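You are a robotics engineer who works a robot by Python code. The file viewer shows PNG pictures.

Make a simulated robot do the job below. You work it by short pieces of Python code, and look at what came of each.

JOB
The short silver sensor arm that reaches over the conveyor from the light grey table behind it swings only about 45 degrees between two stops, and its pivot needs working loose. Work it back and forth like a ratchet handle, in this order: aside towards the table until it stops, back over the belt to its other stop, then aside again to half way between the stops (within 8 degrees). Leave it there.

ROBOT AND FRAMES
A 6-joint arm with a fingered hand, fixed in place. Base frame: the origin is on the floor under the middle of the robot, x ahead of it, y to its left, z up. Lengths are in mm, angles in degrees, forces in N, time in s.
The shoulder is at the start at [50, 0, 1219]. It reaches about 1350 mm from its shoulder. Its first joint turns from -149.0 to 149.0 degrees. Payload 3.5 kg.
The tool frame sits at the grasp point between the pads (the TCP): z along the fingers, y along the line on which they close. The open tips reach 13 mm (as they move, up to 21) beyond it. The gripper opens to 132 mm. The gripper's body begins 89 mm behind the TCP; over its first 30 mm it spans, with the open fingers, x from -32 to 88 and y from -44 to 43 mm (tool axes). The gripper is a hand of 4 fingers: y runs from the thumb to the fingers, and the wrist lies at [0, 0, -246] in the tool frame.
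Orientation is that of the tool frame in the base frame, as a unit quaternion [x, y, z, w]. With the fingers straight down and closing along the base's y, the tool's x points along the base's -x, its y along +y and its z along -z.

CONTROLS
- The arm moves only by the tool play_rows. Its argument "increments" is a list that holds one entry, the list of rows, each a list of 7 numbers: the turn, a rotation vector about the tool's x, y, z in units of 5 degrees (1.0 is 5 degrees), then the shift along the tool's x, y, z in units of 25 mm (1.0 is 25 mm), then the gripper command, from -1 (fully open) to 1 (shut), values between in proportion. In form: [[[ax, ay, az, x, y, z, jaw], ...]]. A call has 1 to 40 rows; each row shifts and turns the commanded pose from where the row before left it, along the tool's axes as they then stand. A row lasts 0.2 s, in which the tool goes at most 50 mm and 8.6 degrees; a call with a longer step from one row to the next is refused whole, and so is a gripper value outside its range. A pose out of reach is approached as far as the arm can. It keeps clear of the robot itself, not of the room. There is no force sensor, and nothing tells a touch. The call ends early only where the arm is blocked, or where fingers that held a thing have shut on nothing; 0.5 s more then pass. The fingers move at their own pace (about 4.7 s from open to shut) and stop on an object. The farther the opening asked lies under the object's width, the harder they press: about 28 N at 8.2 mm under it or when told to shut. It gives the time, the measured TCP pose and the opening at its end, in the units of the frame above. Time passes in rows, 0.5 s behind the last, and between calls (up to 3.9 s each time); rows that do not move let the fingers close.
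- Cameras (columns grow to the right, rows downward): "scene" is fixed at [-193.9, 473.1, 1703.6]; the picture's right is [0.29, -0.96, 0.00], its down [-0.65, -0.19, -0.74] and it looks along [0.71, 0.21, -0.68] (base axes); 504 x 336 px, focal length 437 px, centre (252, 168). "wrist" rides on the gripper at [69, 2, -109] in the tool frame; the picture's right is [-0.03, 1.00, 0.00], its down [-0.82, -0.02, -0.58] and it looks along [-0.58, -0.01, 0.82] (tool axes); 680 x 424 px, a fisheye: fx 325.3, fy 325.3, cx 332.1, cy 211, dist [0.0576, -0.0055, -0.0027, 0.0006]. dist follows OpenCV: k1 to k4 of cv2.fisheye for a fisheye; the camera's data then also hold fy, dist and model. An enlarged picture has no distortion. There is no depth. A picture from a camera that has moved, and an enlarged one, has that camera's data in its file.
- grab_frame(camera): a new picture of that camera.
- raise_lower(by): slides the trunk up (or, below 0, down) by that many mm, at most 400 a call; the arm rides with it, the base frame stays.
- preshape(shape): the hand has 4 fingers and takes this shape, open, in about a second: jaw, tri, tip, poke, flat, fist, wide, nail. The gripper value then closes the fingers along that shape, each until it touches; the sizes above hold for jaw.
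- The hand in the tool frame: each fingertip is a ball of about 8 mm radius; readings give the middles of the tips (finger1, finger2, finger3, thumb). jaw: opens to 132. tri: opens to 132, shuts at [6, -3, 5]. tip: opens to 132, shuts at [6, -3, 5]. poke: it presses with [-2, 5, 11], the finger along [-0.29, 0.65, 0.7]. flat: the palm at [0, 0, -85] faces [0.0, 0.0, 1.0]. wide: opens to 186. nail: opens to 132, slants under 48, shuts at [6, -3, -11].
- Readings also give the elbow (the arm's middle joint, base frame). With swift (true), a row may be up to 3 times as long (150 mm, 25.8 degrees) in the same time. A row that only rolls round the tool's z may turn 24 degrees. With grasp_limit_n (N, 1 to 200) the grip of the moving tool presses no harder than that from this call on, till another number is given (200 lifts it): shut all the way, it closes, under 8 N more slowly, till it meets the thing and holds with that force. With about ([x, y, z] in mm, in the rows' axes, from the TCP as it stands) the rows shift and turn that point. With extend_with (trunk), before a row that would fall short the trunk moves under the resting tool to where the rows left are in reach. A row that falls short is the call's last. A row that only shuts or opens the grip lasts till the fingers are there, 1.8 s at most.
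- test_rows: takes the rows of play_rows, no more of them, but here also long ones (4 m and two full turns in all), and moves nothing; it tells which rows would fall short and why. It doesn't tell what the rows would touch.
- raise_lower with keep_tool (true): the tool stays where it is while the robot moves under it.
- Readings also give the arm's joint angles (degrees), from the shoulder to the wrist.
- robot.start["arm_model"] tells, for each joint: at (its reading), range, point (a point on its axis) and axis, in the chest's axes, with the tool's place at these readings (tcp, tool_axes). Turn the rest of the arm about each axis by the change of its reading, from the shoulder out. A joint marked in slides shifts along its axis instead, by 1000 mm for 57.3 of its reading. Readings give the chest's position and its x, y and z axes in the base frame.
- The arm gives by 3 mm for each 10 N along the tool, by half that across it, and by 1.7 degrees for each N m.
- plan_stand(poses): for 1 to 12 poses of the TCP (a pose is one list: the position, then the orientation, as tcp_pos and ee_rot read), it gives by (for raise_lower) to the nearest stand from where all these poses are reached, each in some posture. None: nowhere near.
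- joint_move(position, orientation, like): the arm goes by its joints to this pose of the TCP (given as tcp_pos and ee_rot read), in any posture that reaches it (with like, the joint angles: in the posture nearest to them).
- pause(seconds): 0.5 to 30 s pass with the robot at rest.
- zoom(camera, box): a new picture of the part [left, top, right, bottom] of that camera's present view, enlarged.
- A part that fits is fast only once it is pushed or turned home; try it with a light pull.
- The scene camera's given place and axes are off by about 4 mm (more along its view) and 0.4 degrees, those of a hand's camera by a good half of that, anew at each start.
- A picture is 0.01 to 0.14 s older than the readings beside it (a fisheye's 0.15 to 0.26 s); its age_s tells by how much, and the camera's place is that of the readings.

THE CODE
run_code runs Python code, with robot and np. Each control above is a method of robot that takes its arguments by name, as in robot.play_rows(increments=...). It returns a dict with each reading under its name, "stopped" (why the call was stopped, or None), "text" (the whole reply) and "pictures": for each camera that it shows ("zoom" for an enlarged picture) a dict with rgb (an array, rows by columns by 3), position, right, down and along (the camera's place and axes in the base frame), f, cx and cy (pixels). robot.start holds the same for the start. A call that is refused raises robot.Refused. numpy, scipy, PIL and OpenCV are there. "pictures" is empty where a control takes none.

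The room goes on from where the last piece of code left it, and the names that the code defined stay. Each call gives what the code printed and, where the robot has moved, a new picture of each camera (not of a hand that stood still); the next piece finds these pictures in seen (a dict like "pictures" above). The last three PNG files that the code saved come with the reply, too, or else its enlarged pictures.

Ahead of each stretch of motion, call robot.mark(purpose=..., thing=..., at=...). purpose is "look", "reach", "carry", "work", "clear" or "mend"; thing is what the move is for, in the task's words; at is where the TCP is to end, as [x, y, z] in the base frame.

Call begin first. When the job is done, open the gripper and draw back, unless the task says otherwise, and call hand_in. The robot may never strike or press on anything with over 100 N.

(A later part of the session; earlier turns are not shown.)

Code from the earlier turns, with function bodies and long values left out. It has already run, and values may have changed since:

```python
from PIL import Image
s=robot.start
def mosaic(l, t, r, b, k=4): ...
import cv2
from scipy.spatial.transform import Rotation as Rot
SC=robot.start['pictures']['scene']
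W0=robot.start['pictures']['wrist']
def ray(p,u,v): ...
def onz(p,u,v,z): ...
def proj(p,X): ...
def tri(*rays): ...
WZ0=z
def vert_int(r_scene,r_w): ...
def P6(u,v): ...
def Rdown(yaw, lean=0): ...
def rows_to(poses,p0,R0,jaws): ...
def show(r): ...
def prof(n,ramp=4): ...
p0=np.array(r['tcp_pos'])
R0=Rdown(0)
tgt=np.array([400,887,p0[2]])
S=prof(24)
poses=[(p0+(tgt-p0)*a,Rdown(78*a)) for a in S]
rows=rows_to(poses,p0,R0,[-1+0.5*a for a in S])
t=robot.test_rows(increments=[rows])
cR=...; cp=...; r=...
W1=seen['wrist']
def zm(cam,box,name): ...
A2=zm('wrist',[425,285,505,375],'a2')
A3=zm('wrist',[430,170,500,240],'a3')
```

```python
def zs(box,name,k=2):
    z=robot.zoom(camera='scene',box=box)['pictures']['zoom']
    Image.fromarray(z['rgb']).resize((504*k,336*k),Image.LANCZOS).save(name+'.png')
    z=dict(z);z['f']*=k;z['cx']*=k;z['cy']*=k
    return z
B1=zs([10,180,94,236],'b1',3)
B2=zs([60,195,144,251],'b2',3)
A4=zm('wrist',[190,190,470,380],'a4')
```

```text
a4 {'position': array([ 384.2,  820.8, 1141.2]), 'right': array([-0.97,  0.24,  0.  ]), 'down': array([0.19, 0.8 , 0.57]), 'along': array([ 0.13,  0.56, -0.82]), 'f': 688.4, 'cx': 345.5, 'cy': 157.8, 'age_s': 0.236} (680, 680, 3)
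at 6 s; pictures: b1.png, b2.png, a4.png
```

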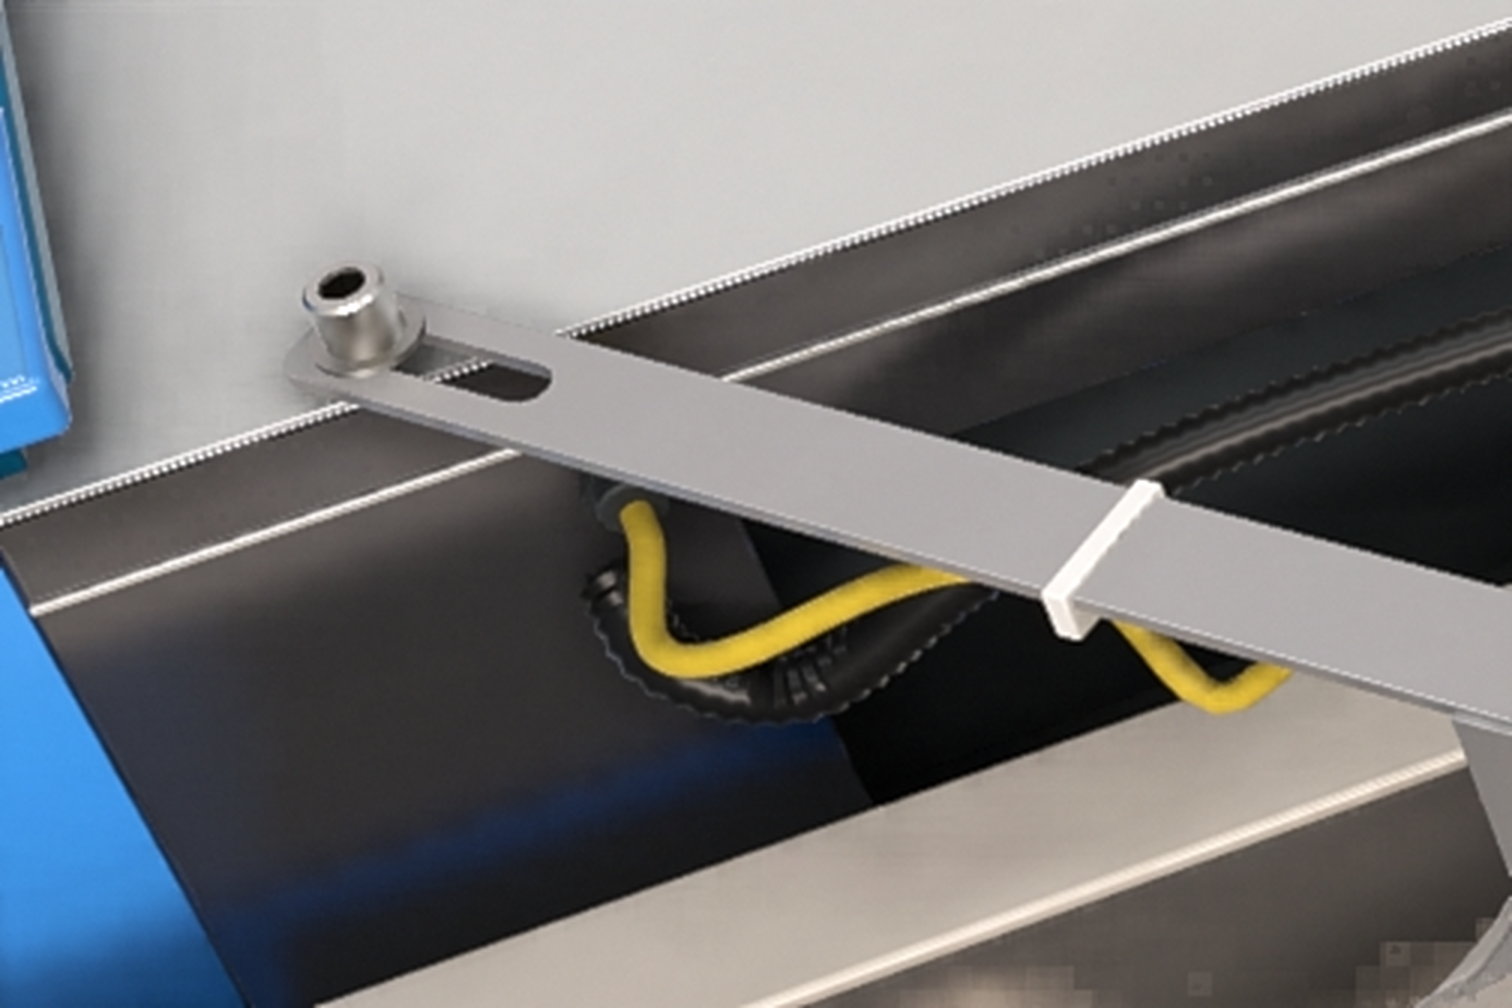

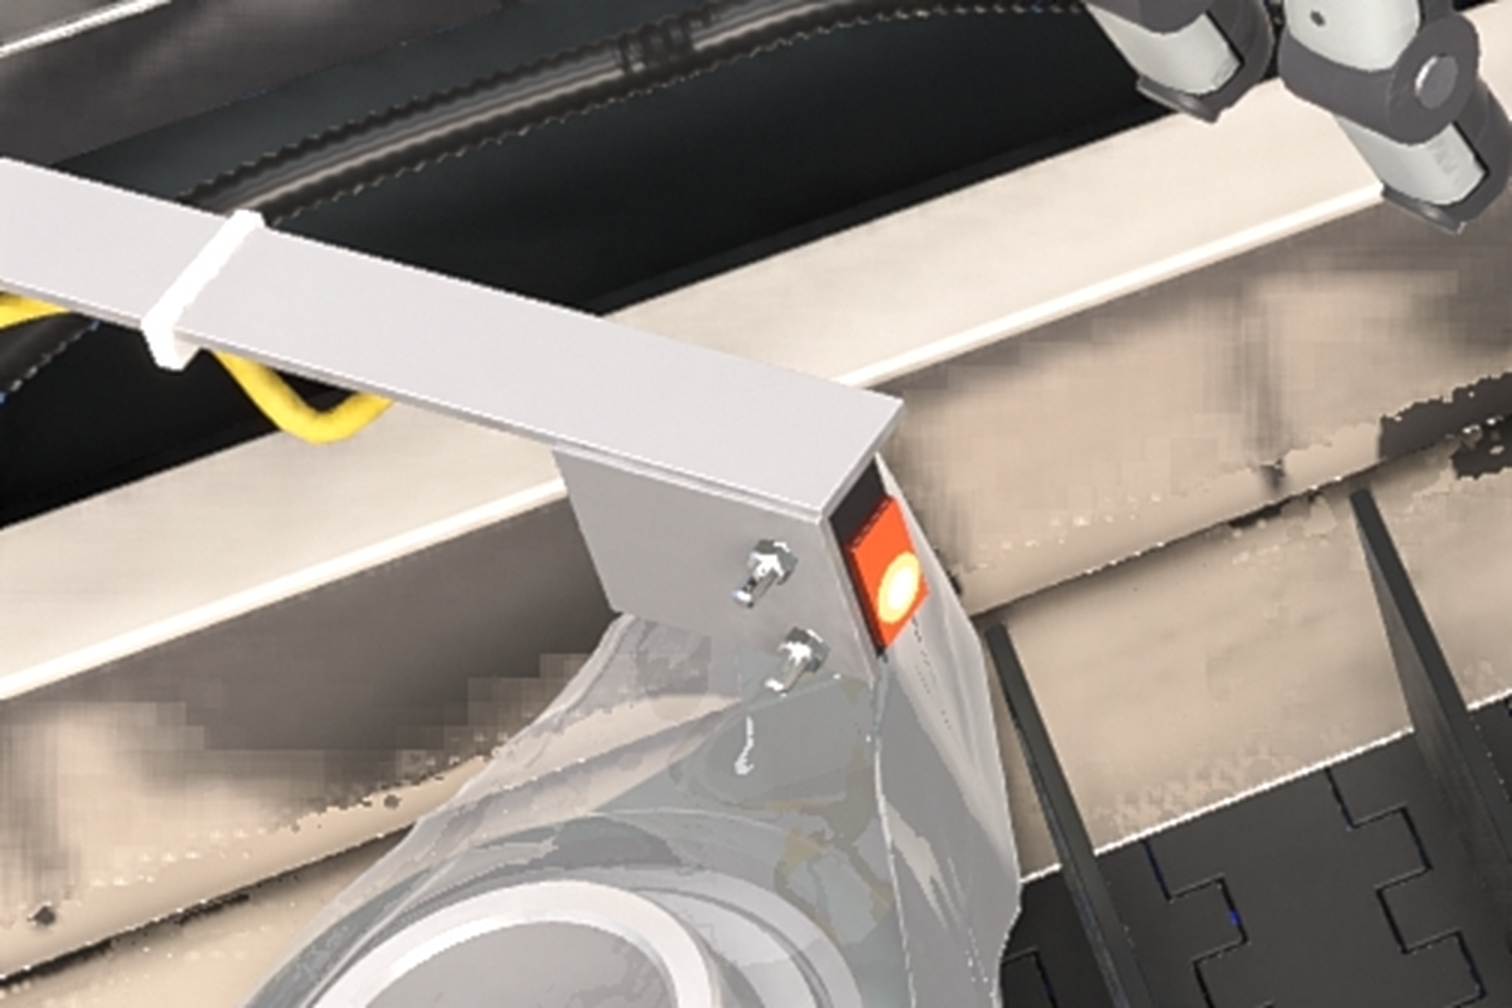

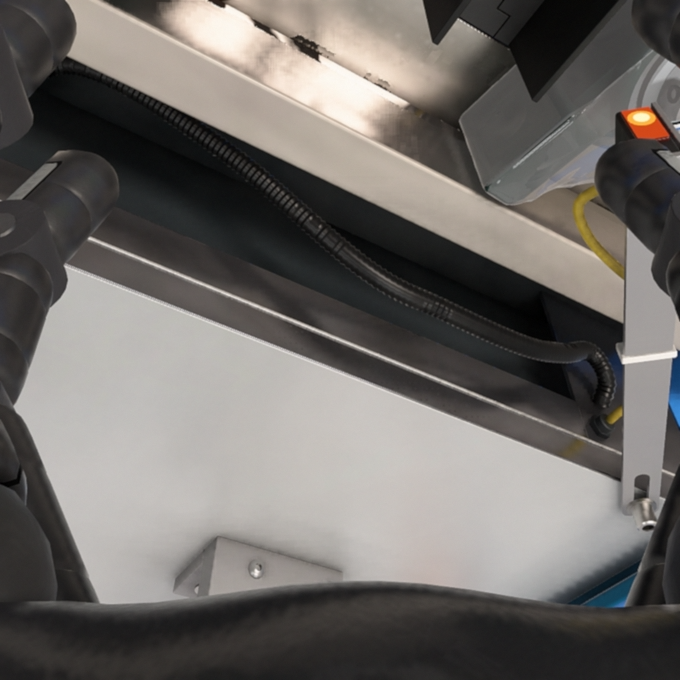

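```python
M={'screwtop':(ray(B1,341,283),ray(A2,297,570)),
'slotend':(ray(B1,543,390),ray(A2,281,423)),
'tieR':(ray(B1,1152,484),ray(A2,226,111)),
'tieL':(ray(B1,1054,594),ray(A2,376,93)),
'lamp':(ray(B2,899,587),ray(A3,327,242)),
'cornerL':(ray(B2,821,511),ray(A3,514,376)),
'bolt1':(ray(B2,742,598),ray(A3,568,368)),
'bolt2':(ray(B2,776,686),ray(A3,489,265)),
'tab_fr':(ray(SC,885/4,560/4),ray(W1,4,153))}
for k,v in M.items(): print(k,*tri(*v))
for z in (955,960,965):
    print(z,'edge wrist',onz(A4,70,266,z),onz(A4,620,480,z),'scene',onz(B1,0,523,z),onz(B1,1511,22,z),onz(SC,885/4,560/4,z))
for z in (890,900,910,920):
    n=np.array([.712,.702,0])
    print(z,'rail back',onz(A4,300,203,z)@n,onz(B2,1100,143,z)@n,'front',onz(A4,300,123,z)@n,onz(B2,1100,293,z)@n)
```

```text
screwtop [ 324.98 1160.61  981.48] [np.float64(0.5903706126760815), np.float64(0.5903706126760307)]
slotend [ 324.02 1134.08  970.98] [np.float64(0.772084948671437), np.float64(0.7720849486711079)]
tieR [ 331.95 1050.73  971.64] [np.float64(1.2174054355829556), np.float64(1.2174054355832415)]
tieL [ 312.19 1051.53  971.88] [np.float64(1.1290843129214312), np.float64(1.1290843129216899)]
lamp [317.44 957.78 947.77] [np.float64(1.7233058774751013), np.float64(1.7233058774750136)]
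cornerL [310.25 958.58 970.18] [np.float64(1.6693949895354523), np.float64(1.6693949895358793)]
bolt1 [301.68 966.65 960.79] [np.float64(1.5519650014654875), np.float64(1.5519650014652628)]
bolt2 [301.72 966.56 944.03] [np.float64(1.70524209399097), np.float64(1.7052420939912867)]
tab_fr [678.35 822.05 950.25] [np.float64(0.807723058412197), np.float64(0.8077230584124123)]
955 edge wrist [525.33 970.93 955.  ] [ 329.1  1167.77  955.  ] scene [ 294.89 1199.41  955.  ] [ 430.83 1064.23  955.  ] [671.75 819.22 955.  ]
960 edge wrist [521.54 966.9  960.  ] [ 330.58 1158.45  960.  ] scene [ 291.62 1194.56  960.  ] [ 426.66 1060.28  960.  ] [665.97 816.91 960.  ]
965 edge wrist [517.75 962.87 965.  ] [ 332.06 1149.13  965.  ] scene [ 288.36 1189.71  965.  ] [ 422.48 1056.34  965.  ] [660.19 814.6  965.  ]
890 rail back 1032.108146324596 1016.8820273288918 front 993.7881214679393 989.0944917733419
900 rail back 1024.8487455951138 1006.7686715357638 front 988.0541994349799 979.3226740278485
910 rail back 1017.5893448656313 996.6553157426359 front 982.3202774020206 969.5508562823552
920 rail back 1010.329944136149 986.5419599495078 front 976.5863553690612 959.7790385368618
at 6 s; pictures: none, as the robot has not moved
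```

```python
for a,b in [((346,583),(219,537)),((228,619),(341,571)),((307,582),(256,569))]:
    print(*tri(ray(SC,a[0]/4,a[1]/4),ray(A4,*b)))
A5=zm('wrist',[0,70,110,190],'a5')
B3=zs([170,125,254,181],'b3',2)
A6=zm('wrist',[440,335,480,375],'a6')
```

```text
[ 524.96 1138.99  973.92] [np.float64(1.1087671565016421), np.float64(1.108767156501423)]
[ 477.83 1197.05  968.64] [np.float64(0.2704022143334703), np.float64(0.27040221433359934)]
[ 510.59 1156.09  982.43] [np.float64(0.8648142212693712), np.float64(0.8648142212695006)]
a5 {'position': array([ 384.2,  820.8, 1141.2]), 'right': array([-0.97,  0.24,  0.  ]), 'down': array([0.19, 0.8 , 0.57]), 'along': array([ 0.13,  0.56, -0.82]), 'f': 824.9, 'cx': 1329.6, 'cy': 652.9, 'age_s': 0.236} (680, 680, 3)
a6 {'position': array([ 384.2,  820.8, 1141.2]), 'right': array([-0.97,  0.24,  0.  ]), 'down': array([0.19, 0.8 , 0.57]), 'along': array([ 0.13,  0.56, -0.82]), 'f': 2536.7, 'cx': -775.9, 'cy': -916.4, 'age_s': 0.236} (680, 680, 3)
at 6 s; pictures: a5.png, b3.png, a6.png
```

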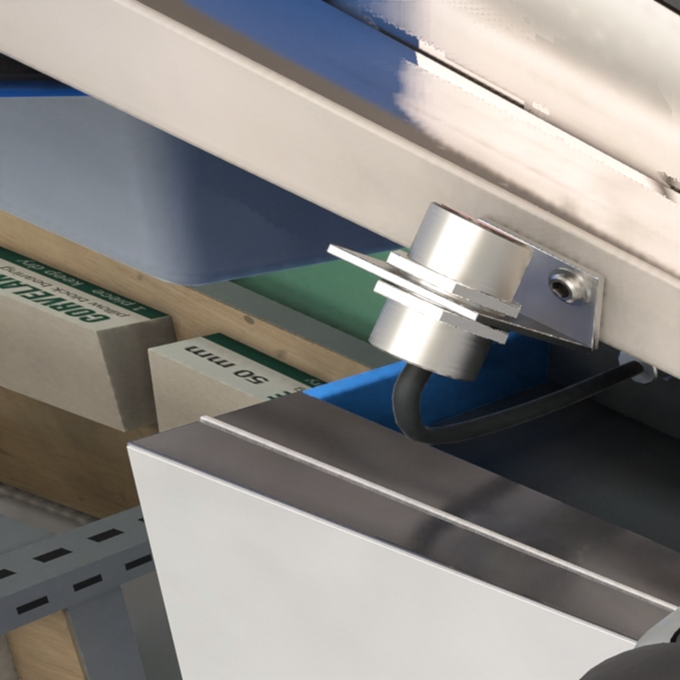

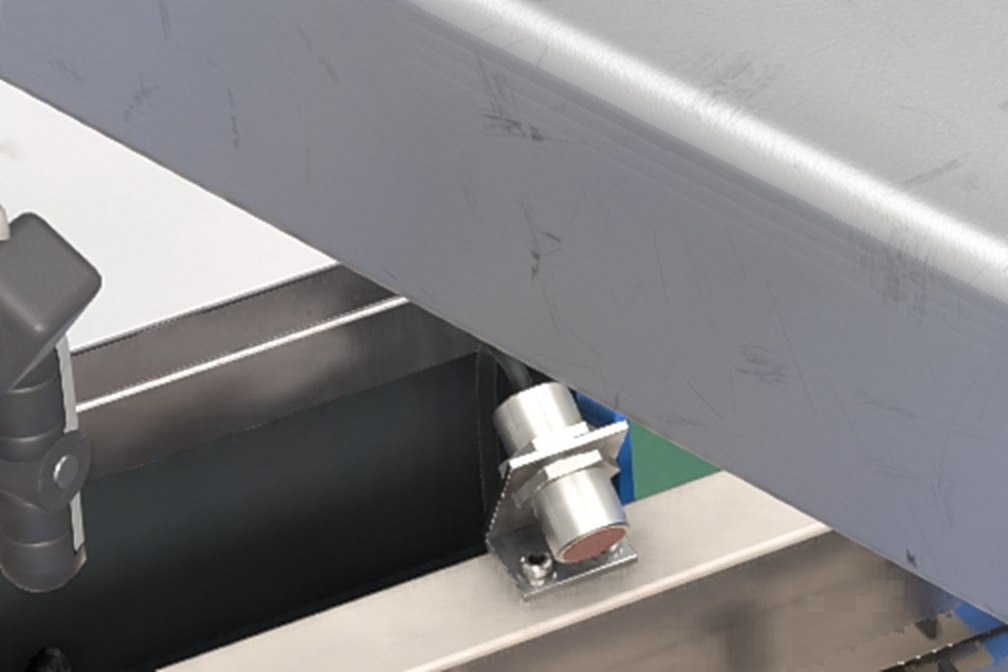

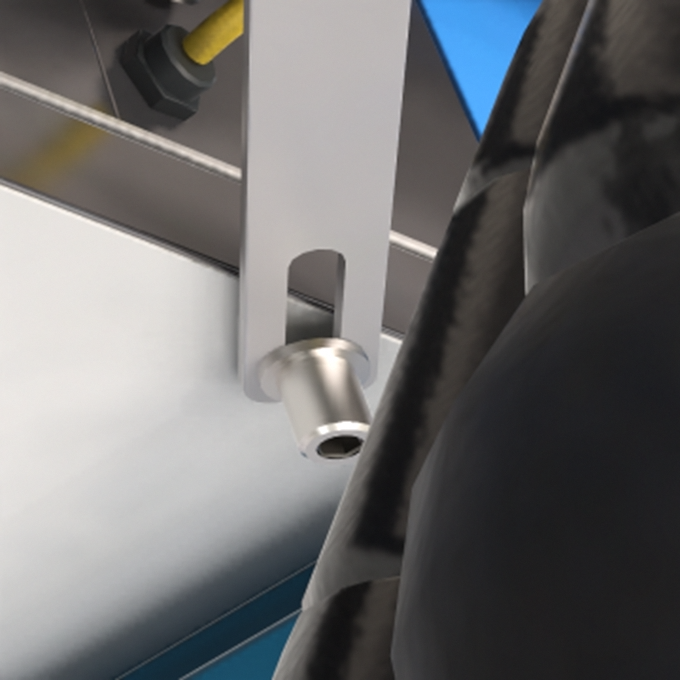

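```python
print(*tri(ray(SC,885/4,560/4),ray(A5,127,446)))
print('rail screw',*tri(ray(B3,536,560),ray(A5,561,289)))
def state(r): return np.array(r['tcp_pos']),Rot.from_quat(r['ee_rot'])
def yawof(R): 
    x=R.apply([-1,0,0]);return np.degrees(np.arctan2(x[1],x[0]))
robot.mark(purpose='reach',thing='silver sensor arm',at=[320,961,971])
tgt=np.array([320,961,cp[2]])
S=prof(8,3)
poses=[(cp+(tgt-cp)*a,Rdown(78+10.5*a)) for a in S]
rows=rows_to(poses,cp,cR,[-.5+0.7*min(1,(i+1)/4) for i in range(8)])
r=robot.play_rows(increments=[rows]);show(r);cp,cR=poses[-1]
print(yawof(state(r)[1]))
```

```text
[680.4  823.01 949.14] [np.float64(1.367574871798516), np.float64(1.3675748717983953)]
rail screw [603.83 817.52 896.16] [np.float64(1.6616074534011709), np.float64(1.661607453400982)]
{'t': 8.4, 'stopped': None, 'tcp_pos': [319.9, 960.8, 1031.9], 'ee_rot': [-0.697, 0.717, -0.001, -0.001], 'grip_width': 51.7, 'fingertips': [[18.0, 33.3, 4.9], [-18.3, 34.1, 4.7], [-17.4, -34.4, 5.6], [18.4, -34.3, 4.9]], 'joint angles': [-74.3, 0.0, 13.2, 16.5, 0.0, -90.2, -104.0], 'chest position': [-0.7, 0.6, 1278.4]}
88.37929070213079
at 8 s; pictures: scene, wrist
```

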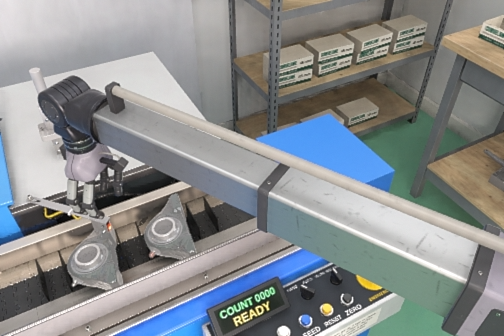

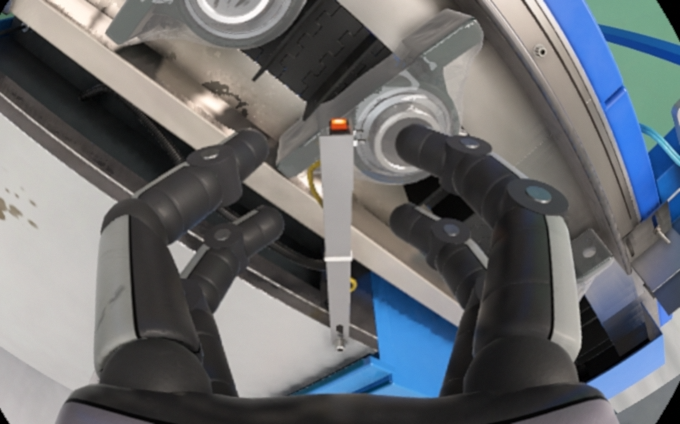

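```python
W2=seen['wrist']
C1=zm('wrist',[290,100,390,200],'c1')
C2=zm('wrist',[285,250,395,360],'c2')
B4=zs([20,150,146,234],'b4',2)
```

```text
c1 {'position': array([ 314.6,  893.2, 1141.8]), 'right': array([-1.  ,  0.05, -0.  ]), 'down': array([0.04, 0.82, 0.58]), 'along': array([ 0.03,  0.57, -0.82]), 'f': 2114.0, 'cx': 286.0, 'cy': 751.6, 'age_s': 0.245} (680, 680, 3)
c2 {'position': array([ 314.6,  893.2, 1141.8]), 'right': array([-1.  ,  0.05, -0.  ]), 'down': array([0.04, 0.82, 0.58]), 'along': array([ 0.03,  0.57, -0.82]), 'f': 1829.3, 'cx': 291.2, 'cy': -220.0, 'age_s': 0.245} (680, 680, 3)
at 8 s; pictures: c1.png, c2.png, b4.png
```

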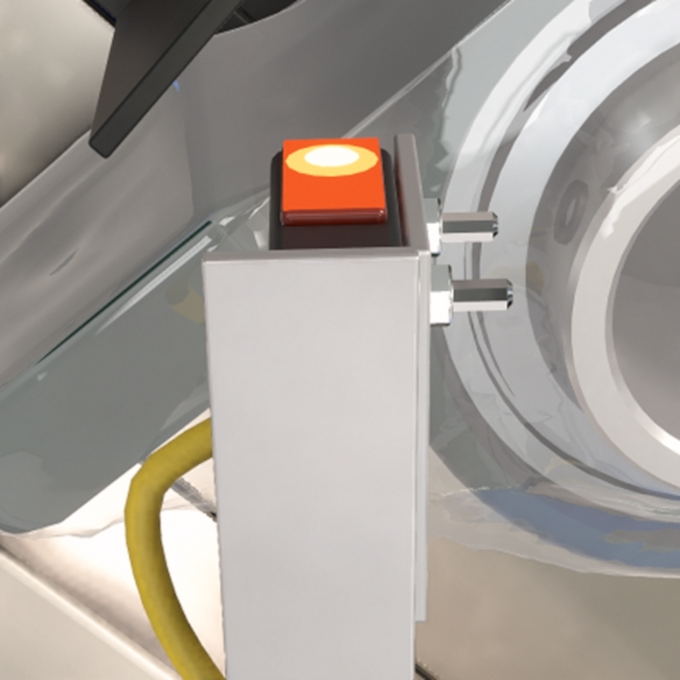

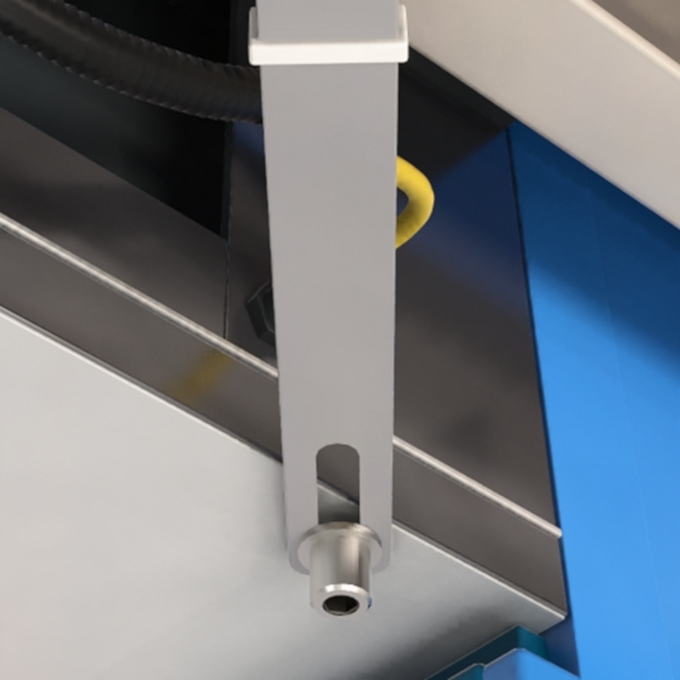

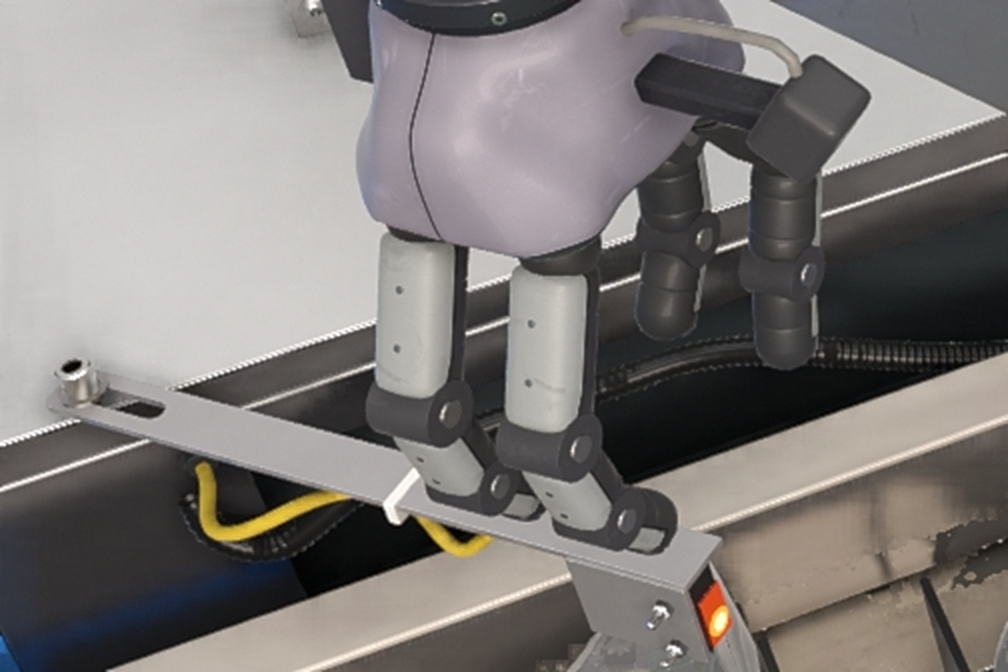

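```python
N={'screwtop':ray(C2,341,604),'slotend':ray(C2,338,444),'tieR':ray(C2,250,58),'tieL':ray(C2,408,55),'lamp':ray(C1,332,157),'cornerL':ray(C1,419,258),'bolt1':ray(C1,512,295),'bolt2':ray(C1,497,226)}
for k in N: print(k,'ww',*tri(M[k][1],N[k]),'all',*tri(*M[k],N[k]))
print('table left corner',*tri(ray(C2,566,615),ray(SC,*P6(56,247))))
print('table left corner low',*tri(ray(C2,560,535),ray(B1,31,611)))
for z in (968,970,972):
    print(z,onz(C1,203,262,z),onz(C1,419,258,z),onz(C1,431,258,z-2),onz(C2,341,604,z+10.5),onz(C2,340,549,z+1.5))
for z in (950,960,967):
    print(z,onz(C2,0,309,z)@n,onz(C2,566,615,z)@n,onz(A4,620,480,z)@n,onz(A4,70,266,z)@n,onz(B1,0,523,z)@n,onz(B1,1511,22,z)@n)
```

```text
screwtop ww [ 321.91 1179.08  973.05] [np.float64(0.3621110132673233), np.float64(0.3621110132671751)] all [ 323.5  1159.87  982.77] [np.float64(0.9163578720738446), np.float64(1.9752763526694723), np.float64(2.4720981700122246)]
slotend ww [ 321.07 1150.67  962.48] [np.float64(0.31965515144689255), np.float64(0.3196551514470109)] all [ 322.61 1133.6   972.34] [np.float64(1.2496675612265546), np.float64(1.9298375959918292), np.float64(2.5290599484002048)]
tieR ww [ 329.42 1064.03  963.16] [np.float64(0.16276477081440557), np.float64(0.16276477081444513)] all [ 330.59 1051.42  972.72] [np.float64(2.387288893466349), np.float64(1.78233055743155), np.float64(3.2359764421509674)]
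tieL ww [ 308.42 1064.69  963.29] [np.float64(0.34596496847041447), np.float64(0.3459649684702263)] all [ 310.79 1051.89  973.14] [np.float64(2.15083020731809), np.float64(1.8468403955480155), np.float64(3.060136136442186)]
lamp ww [314.34 964.77 940.4 ] [np.float64(0.5209234925274888), np.float64(0.5209234925276196)] all [316.22 959.41 947.42] [np.float64(3.2721559128453657), np.float64(1.128302958923452), np.float64(3.2370749337075804)]
cornerL ww [306.91 965.99 963.44] [np.float64(0.280982333895487), np.float64(0.2809823338955839)] all [309.08 960.32 970.  ] [np.float64(3.2928938431322328), np.float64(1.0063107729740999), np.float64(3.2881207556778254)]
bolt1 ww [297.84 974.29 953.49] [np.float64(0.40081320825554284), np.float64(0.40081320825562944)] all [300.44 968.1  960.93] [np.float64(3.0817626550317536), np.float64(1.1365144562335987), np.float64(3.2447251366709047)]
bolt2 ww [297.87 974.23 936.15] [np.float64(0.4340999374498772), np.float64(0.4340999374497324)] all [300.47 968.08 944.06] [np.float64(3.2790269660121223), np.float64(1.1421258113597765), np.float64(3.3312155518124262)]
table left corner [ 284.02 1185.53  971.37] [np.float64(0.6091892872120253), np.float64(0.6091892872121)]
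table left corner low [ 283.2  1185.09  956.68] [np.float64(0.904382310367241), np.float64(0.9043823103673903)]
968 [325.57 963.28 968.  ] [306.92 963.92 968.  ] [305.78 964.79 966.  ] [ 321.5  1169.24  978.5 ] [ 321.43 1168.34  969.5 ]
970 [325.45 962.48 970.  ] [307.01 963.11 970.  ] [305.88 963.98 968.  ] [ 321.41 1165.86  980.5 ] [ 321.35 1165.15  971.5 ]
972 [325.32 961.67 972.  ] [307.1 962.3 972. ] [305.98 963.17 970.  ] [ 321.33 1162.48  982.5 ] [ 321.27 1161.95  973.5 ]
950 1059.3863106831193 1058.4777783505012 1059.5785056815919 1061.1581570626217 1057.6750397701517 1059.5843872825371
960 1048.5226657048545 1047.6615021069924 1048.6043160538936 1050.1013496848695 1046.2151719388066 1048.0991830988517
967 1040.9181142200691 1040.090108736536 1040.9223833145047 1042.361584520443 1038.1932644568653 1040.0595401702717
at 8 s; pictures: none, as the robot has not moved
```

```python
from scipy.optimize import least_squares
# observations: (point, view, ray)
views={'s':SC,'w0':W0,'w1':W1,'w2':W2}
obs=[]
for k in N: obs+=[(k,'s',M[k][0]),(k,'w1',M[k][1]),(k,'w2',N[k])]
obs+=[('cornerR','s',ray(B2,904,399)),('cornerR','w2',ray(C1,203,262)),
('tfr','s',ray(SC,885/4,560/4)),('tfr','w1',ray(A5,127,446)),
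('rs','s',ray(B3,536,560)),('rs','w1',ray(A5,561,289)),
('tll','s',ray(B1,31,611)),('tll','w2',ray(C2,560,535)),
('tl','s',ray(SC,*P6(56,247))),('tl','w2',ray(C2,566,615)),
('bs','s',ray(SC,307/4,582/4)),('bs','w1',ray(A4,256,569))]
def BA(obs,extra=None,verbose=True):
    names=sorted({o[0] for o in obs}); vs=sorted({o[1] for o in obs if o[1]!='s'})
    X0=np.array([tri(*[o[2] for o in obs if o[0]==k])[0] for k in names])
    def unpack(x):
        return x[:6],x[6:12],{v:x[12+6*i:18+6*i] for i,v in enumerate(vs)},dict(zip(names,x[12+6*len(vs):].reshape(-1,3)))
    def corr(x,v,rr,p=None):
        sc,wm,pv,_=unpack(x);p=views[v] if p is None else p
        A=np.array([p['right'],p['down'],p['along']]).T
        e=sc if v=='s' else wm+pv.get(v,0)
        return rr[0]+A@e[:3],Rot.from_rotvec(A@e[3:],degrees=True).apply(rr[1])
    def f(x):
        sc,wm,pv,X=unpack(x)
        res=[*(sc/[3,3,5,.3,.3,.3]),*(wm/[1.7,1.7,2.5,.18,.18,.18])]
        for v in vs: res+=list(pv[v]/[.5,.5,.5,.12,.12,.12])
        for k,v,rr in obs:
            o,d=corr(x,v,rr);u=X[k]-o;u/=np.linalg.norm(u)
            res+=list((u-d)/((0.0004 if v=='s' else 0.0015)*(3 if k in('slotend','tl','tieR','tieL') else 1)))
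        if extra: res+=extra(X)
        return np.array(res)
    sol=least_squares(f,np.r_[np.zeros(12+6*len(vs)),X0.ravel()],loss='soft_l1',f_scale=2)
    sd=np.sqrt(np.diag(np.linalg.inv(sol.jac.T@sol.jac)))
    sc,wm,pv,X=unpack(sol.x);SD=unpack(sd)[3]
    if verbose:
        print('cost',sol.cost,'scene',sc,'wrist',wm,pv)
        for k in names: print(k,X[k],SD[k])
    return X,(lambda v,rr,p=None:corr(sol.x,v,rr,p))
ex=lambda X:[(X['slotend'][2]-X['cornerL'][2])/.5,(X['cornerR'][2]-X['cornerL'][2])/.3,(X['tl'][2]-X['tfr'][2])/1.,(X['cornerL'][2]-3-X['tl'][2])/1.5]
X,corr=BA(obs,ex)
```

```text
cost 5.742255338571367 scene [ 1.06  1.39 -2.19  0.03 -0.35 -0.11] wrist [-0.41 -0.15 -0.61  0.14 -0.02  0.07] {'w1': array([ 0.37,  0.05, -0.19,  0.02,  0.08,  0.06]), 'w2': array([-0.42, -0.06,  0.17,  0.04, -0.09, -0.03])}
bolt1 [299.08 971.29 957.25] [1.79 2.33 2.83]
bolt2 [299.13 971.11 940.37] [1.81 2.35 2.91]
bs [ 516.32 1171.8   973.36] [2.78 3.79 3.34]
cornerL [307.9  963.42 966.48] [1.78 2.29 2.78]
cornerR [326.77 962.89 966.5 ] [1.82 2.29 2.79]
lamp [315.15 962.16 943.99] [1.81 2.32 2.89]
rs [587.72 816.69 911.36] [3.46 2.24 3.74]
screwtop [ 323.1  1169.91  976.9 ] [2.05 3.34 2.97]
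slotend [ 322.13 1142.72  966.46] [2.18 3.43 2.83]
tfr [660.49 821.9  962.58] [3.62 2.3  3.07]
tieL [ 309.82 1058.51  967.76] [2.01 3.18 3.32]
tieR [ 330.23 1058.45  966.97] [2.05 3.26 3.38]
tl [ 284.21 1198.62  962.84] [2.35 3.92 3.  ]
tll [ 283.45 1198.38  947.45] [2.12 3.58 3.19]
at 8 s; pictures: none, as the robot has not moved
```

```python
robot.mark(purpose='reach',thing='silver sensor arm',at=[317,966,967])
r=robot.raise_lower(by=-65);show(r)
```

```text
{'t': 9.4, 'stopped': None, 'tcp_pos': [319.1, 961.7, 965.5], 'ee_rot': [-0.697, 0.717, 0.0, -0.001], 'grip_width': 51.9, 'fingertips': [[18.0, 33.3, 4.9], [-18.3, 34.1, 4.7], [-17.4, -34.4, 5.6], [18.4, -34.3, 4.9]], 'joint angles': [-74.3, 0.0, 13.2, 16.5, 0.0, -90.1, -104.0], 'chest position': [0.7, 1.0, 1212.7]}
at 9 s; pictures: scene, wrist
```

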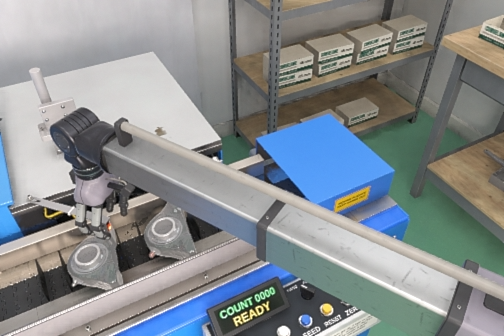

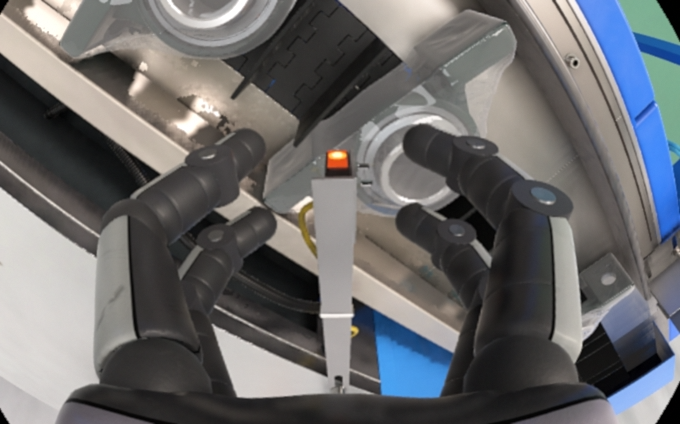

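```python
W3=seen['wrist']
D1=zm('wrist',[280,135,400,255],'d1')
D2=zm('wrist',[285,295,395,405],'d2')
B5=zs([20,170,146,254],'b5',2)
```

```text
d1 {'position': array([ 316.3,  892.7, 1074.7]), 'right': array([-1.  ,  0.05,  0.  ]), 'down': array([0.04, 0.82, 0.58]), 'along': array([ 0.03,  0.58, -0.82]), 'f': 1797.0, 'cx': 294.5, 'cy': 431.8, 'age_s': 0.24} (680, 680, 3)
d2 {'position': array([ 316.3,  892.7, 1074.7]), 'right': array([-1.  ,  0.05,  0.  ]), 'down': array([0.04, 0.82, 0.58]), 'along': array([ 0.03,  0.58, -0.82]), 'f': 1668.9, 'cx': 293.6, 'cy': -439.3, 'age_s': 0.24} (680, 680, 3)
at 9 s; pictures: d1.png, d2.png, b5.png
```

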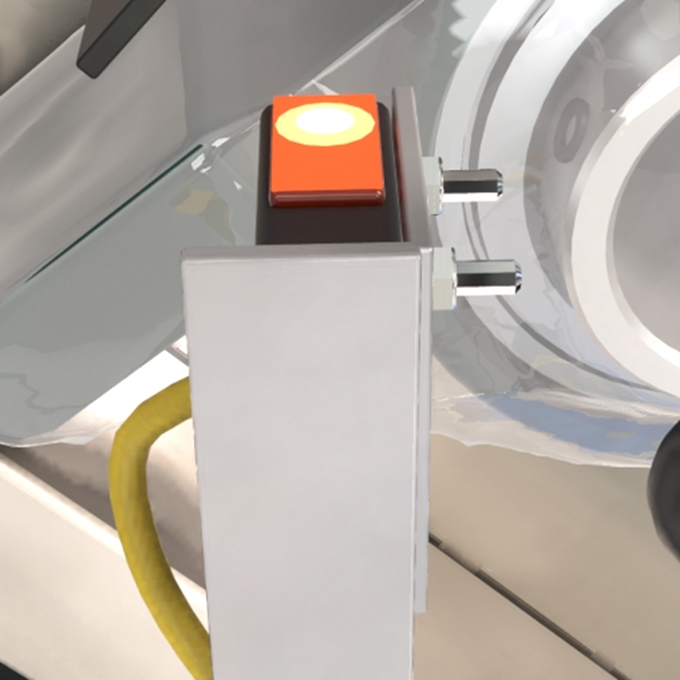

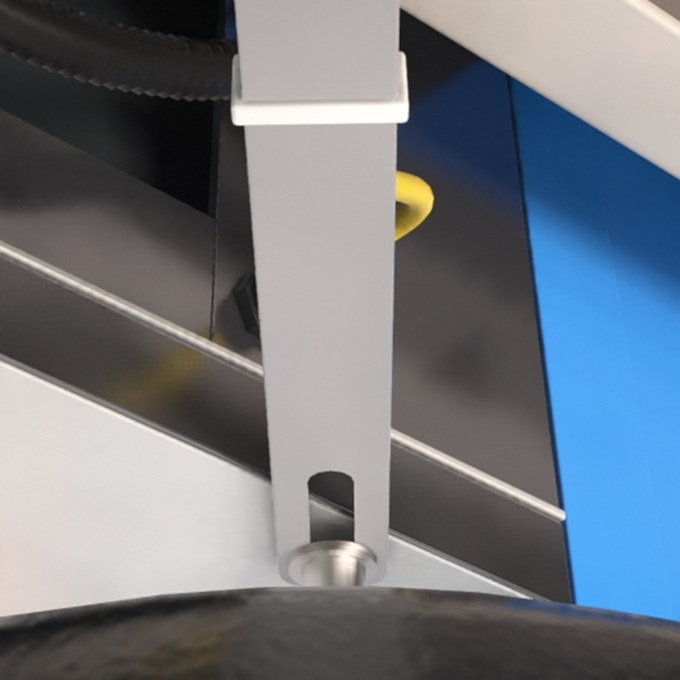

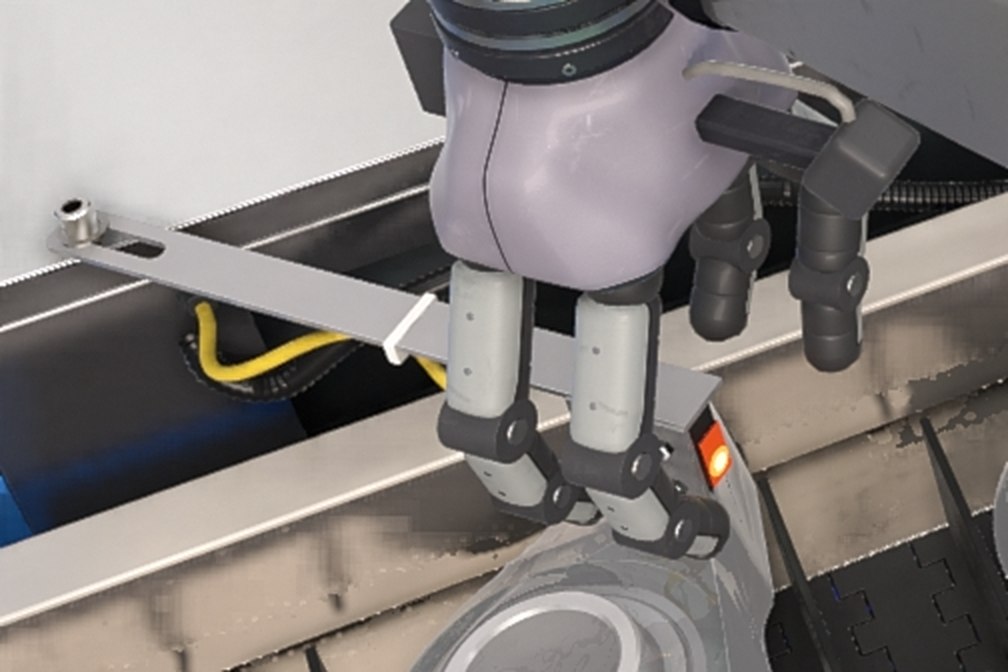

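```python
views['w3']=W3
obs3=obs+[('cornerR','w3',ray(D1,182,262)),('cornerL','w3',ray(D1,420,256)),('lamp','w3',ray(D1,326,121)),('bolt1','w3',ray(D1,521,276)),('bolt2','w3',ray(D1,502,184)),
('tieR','w3',ray(D2,232,117)),('tieL','w3',ray(D2,409,115)),('slotend','w3',ray(D2,331,471)),('tll','w3',ray(D2,565,516))]
X,corr=BA(obs3,ex)
p,R=state(r)
for k in ('cornerL','cornerR','bolt1','screwtop'): print(k,R.inv().apply(X[k]-p))
im=cv2.resize(W3['rgb'],None,fx=3,fy=3,interpolation=cv2.INTER_CUBIC)
for t in r['fingertips']:
    P=p+R.apply(t);u=proj(W3,P);rad=8*325/np.linalg.norm(P-W3['position'])
    cv2.circle(im,tuple(int(a*3) for a in u),int(rad*3),(0,255,0),1)
Image.fromarray(im[250:950,500:1550]).save('ov.png')
```

```text
cost 66.29430417895537 scene [ 0.93  1.88 -7.51  0.1  -0.25 -0.22] wrist [-1.08  0.82  1.42  0.11 -0.17  0.02] {'w1': array([-0.21, -0.5 ,  0.48,  0.13, -0.04,  0.02]), 'w2': array([-0.92, -0.53,  0.72,  0.22, -0.19, -0.06]), 'w3': array([ 1.3 ,  5.31, -3.62, -0.75,  0.14,  0.05])}
bolt1 [301.35 973.49 952.9 ] [1.91 2.5  3.02]
bolt2 [301.4  973.51 936.04] [1.92 2.51 3.1 ]
bs [ 520.48 1176.    969.38] [2.97 4.07 3.49]
cornerL [310.17 965.48 962.46] [1.89 2.44 2.96]
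cornerR [328.62 964.89 962.53] [1.93 2.45 2.97]
lamp [317.24 964.47 939.93] [1.92 2.48 3.08]
rs [592.59 817.26 907.72] [3.74 2.32 3.95]
screwtop [ 325.52 1174.34  972.38] [2.17 3.68 3.15]
slotend [ 324.36 1145.76  962.31] [2.23 3.72 3.  ]
tfr [666.36 822.66 959.33] [3.98 2.38 3.25]
tieL [ 311.97 1062.03  962.22] [2.07 3.4  3.41]
tieR [ 332.57 1062.    961.52] [2.11 3.47 3.46]
tl [ 285.94 1202.13  959.22] [2.47 4.27 3.17]
tll [ 285.63 1203.29  942.07] [2.22 3.91 3.34]
cornerL [-3.53  9.03  3.05]
cornerR [-3.46 -9.43  2.96]
bolt1 [-11.3   18.05  12.61]
screwtop [-212.72   -0.4    -7.18]
at 9 s; pictures: ov.png
```

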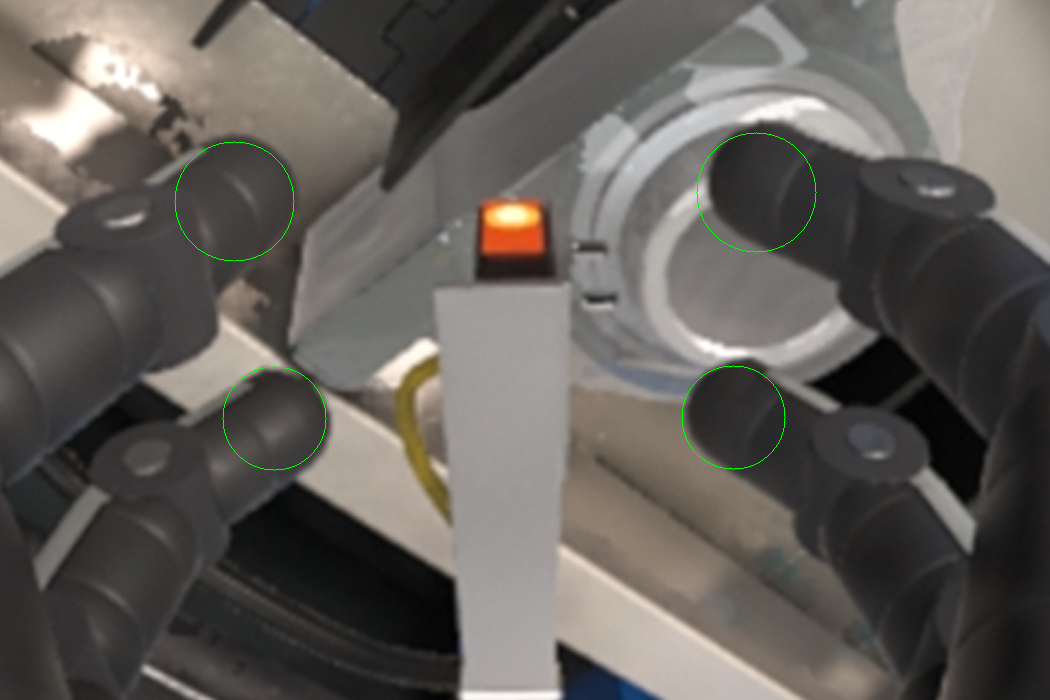

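```python
r=robot.pause(seconds=0.5);show(r)
W3=robot.grab_frame(camera='wrist')['pictures']['wrist']
D1=zm('wrist',[280,135,400,255],'d1')
D2=zm('wrist',[285,295,395,405],'d2')
B5=zs([20,170,146,254],'b5',2)
```

```text
{'t': 10.0, 'stopped': None, 'tcp_pos': [318.8, 960.9, 967.7], 'ee_rot': [-0.697, 0.717, 0.0, -0.001], 'grip_width': 51.9, 'fingertips': [[18.0, 33.3, 4.9], [-18.3, 34.1, 4.7], [-17.4, -34.4, 5.6], [18.4, -34.3, 4.9]], 'joint angles': [-74.3, 0.0, 13.2, 16.5, 0.0, -90.1, -104.0], 'chest position': [1.0, -0.5, 1215.5]}
d1 {'position': array([ 316.1,  892.5, 1076.3]), 'right': array([-1.  ,  0.05,  0.  ]), 'down': array([0.04, 0.82, 0.58]), 'along': array([ 0.03,  0.58, -0.82]), 'f': 1797.0, 'cx': 294.5, 'cy': 431.8, 'age_s': 0.219} (680, 680, 3)
d2 {'position': array([ 316.1,  892.5, 1076.3]), 'right': array([-1.  ,  0.05,  0.  ]), 'down': array([0.04, 0.82, 0.58]), 'along': array([ 0.03,  0.58, -0.82]), 'f': 1668.9, 'cx': 293.6, 'cy': -439.3, 'age_s': 0.219} (680, 680, 3)
at 10 s; pictures: scene, wrist, d1.png, d2.png, b5.png
```

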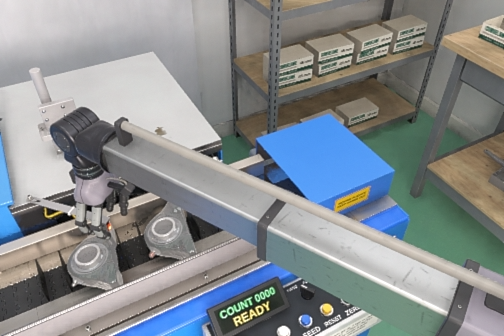

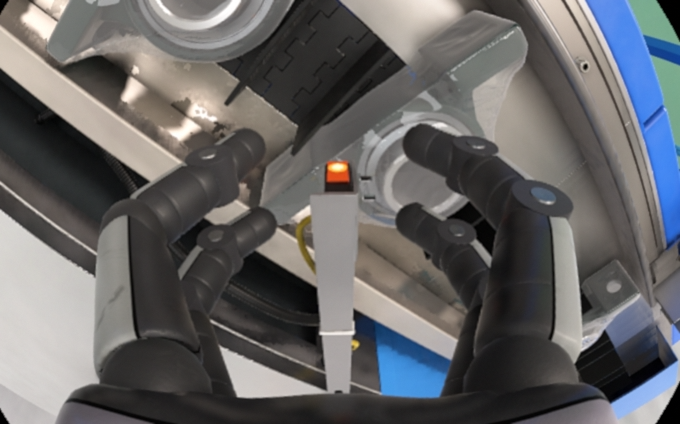

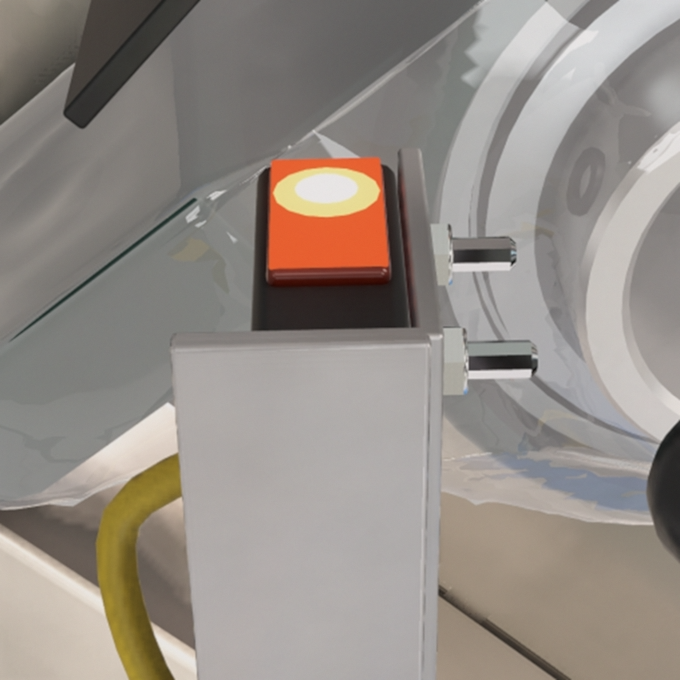

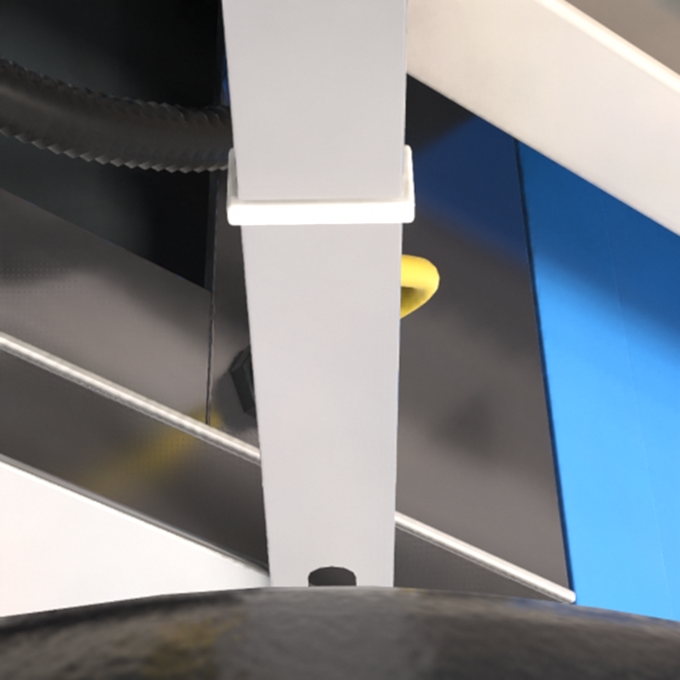

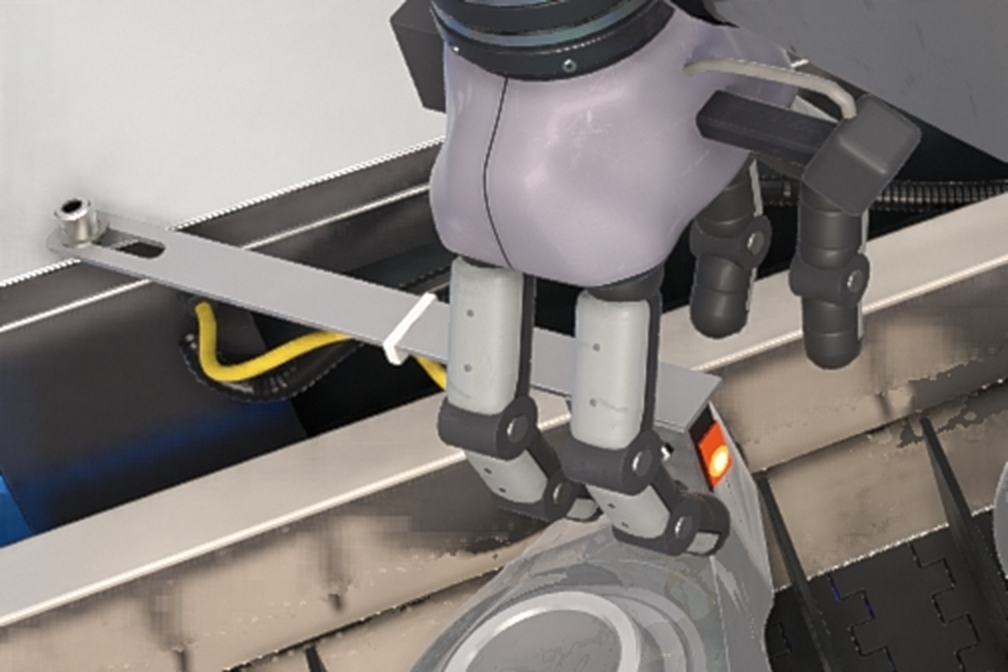

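```python
views['w3']=W3
obs3=obs+[('cornerR','w3',ray(D1,172,350)),('cornerL','w3',ray(D1,429,343)),('lamp','w3',ray(D1,326,189)),('bolt1','w3',ray(D1,537,358)),('bolt2','w3',ray(D1,515,253)),
('tieR','w3',ray(D2,227,216)),('tieL','w3',ray(D2,414,214)),('slotend','w3',ray(D2,332,567)),('tll','w3',ray(D2,575,598))]
import inspect
X,corr=BA(obs3,ex)
p,R=state(r)
for k in ('cornerL','cornerR','bolt1','screwtop'): print(k,R.inv().apply(X[k]-p))
for z in (960,963,966): print(z,R.inv().apply(onz(D1,172,350,z)-p),R.inv().apply(onz(D1,442,343,z)-p))
```

```text
cost 11.210835872379246 scene [ 0.53  1.06 -0.14  0.07 -0.31 -0.14] wrist [-0.43  0.22 -0.22  0.17 -0.11  0.03] {'w1': array([ 0.05, -0.07, -0.13,  0.01,  0.01,  0.06]), 'w2': array([-1.2 , -0.43, -0.06,  0.07, -0.15, -0.07]), 'w3': array([ 0.94,  0.54,  0.18, -0.  ,  0.07,  0.02])}
bolt1 [300.49 970.9  957.3 ] [1.76 2.25 2.71]
bolt2 [300.56 970.76 940.53] [1.78 2.25 2.78]
bs [ 517.24 1170.9   973.63] [2.72 3.65 3.24]
cornerL [309.39 963.08 966.58] [1.75 2.21 2.67]
cornerR [328.13 962.6  966.6 ] [1.78 2.21 2.68]
lamp [316.56 961.81 944.18] [1.78 2.23 2.77]
rs [588.97 816.61 911.52] [3.37 2.2  3.66]
screwtop [ 324.51 1169.26  976.75] [2.03 3.18 2.85]
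slotend [ 323.51 1141.96  966.56] [2.09 3.31 2.71]
tfr [661.69 821.81 962.8 ] [3.49 2.27 2.99]
tieL [ 311.16 1057.98  967.75] [1.93 3.04 3.03]
tieR [ 331.63 1057.86  967.17] [1.96 3.12 3.09]
tl [ 285.63 1197.61  962.99] [2.33 3.78 2.91]
tll [ 284.81 1197.28  947.82] [2.06 3.32 2.95]
cornerL [-1.92  9.47  1.13]
cornerR [-1.97 -9.28  1.08]
bolt1 [-9.49 18.57 10.41]
screwtop [-208.43    0.2    -9.35]
960 [ -5.75 -10.31   7.68] [-5.63 10.39  7.71]
963 [ -3.83 -10.02   4.68] [-3.71 10.15  4.71]
966 [-1.91 -9.73  1.68] [-1.8   9.91  1.71]
at 10 s; pictures: none, as the robot has not moved
```

```python
G=0.81
robot.mark(purpose='reach',thing='silver sensor arm',at=[319,965.5,967.5])
r=robot.play_rows(increments=[[[0,0,0,-2.25/25,0.15/25,0,G],[0,0,0,-2.25/25,0.15/25,0,G],[0,0,0,0,0,0,G]]]);show(r)
print(yawof(state(r)[1]))
E1=zm('wrist',[260,110,420,270],'e1')
B6=zs([20,170,146,254],'b6',2)
```

```text
{'t': 11.0, 'stopped': None, 'tcp_pos': [319.5, 965.6, 967.6], 'ee_rot': [-0.697, 0.718, -0.001, -0.001], 'grip_width': 16.5, 'fingertips': [[17.1, 10.3, 2.6], [-18.4, 15.8, 4.9], [-17.8, -17.6, 4.8], [18.6, -12.3, 3.7]], 'joint angles': [-74.4, 0.0, 13.3, 16.7, 0.0, -90.1, -103.9], 'chest position': [1.0, -0.4, 1215.5]}
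88.29946933373581
e1 {'position': array([ 316.8,  895.2, 1075.3]), 'right': array([-1.  ,  0.05, -0.  ]), 'down': array([0.04, 0.82, 0.57]), 'along': array([ 0.03,  0.57, -0.82]), 'f': 1321.2, 'cx': 305.0, 'cy': 431.7, 'age_s': 0.224} (680, 680, 3)
at 11 s; pictures: scene, wrist, e1.png, b6.png
```

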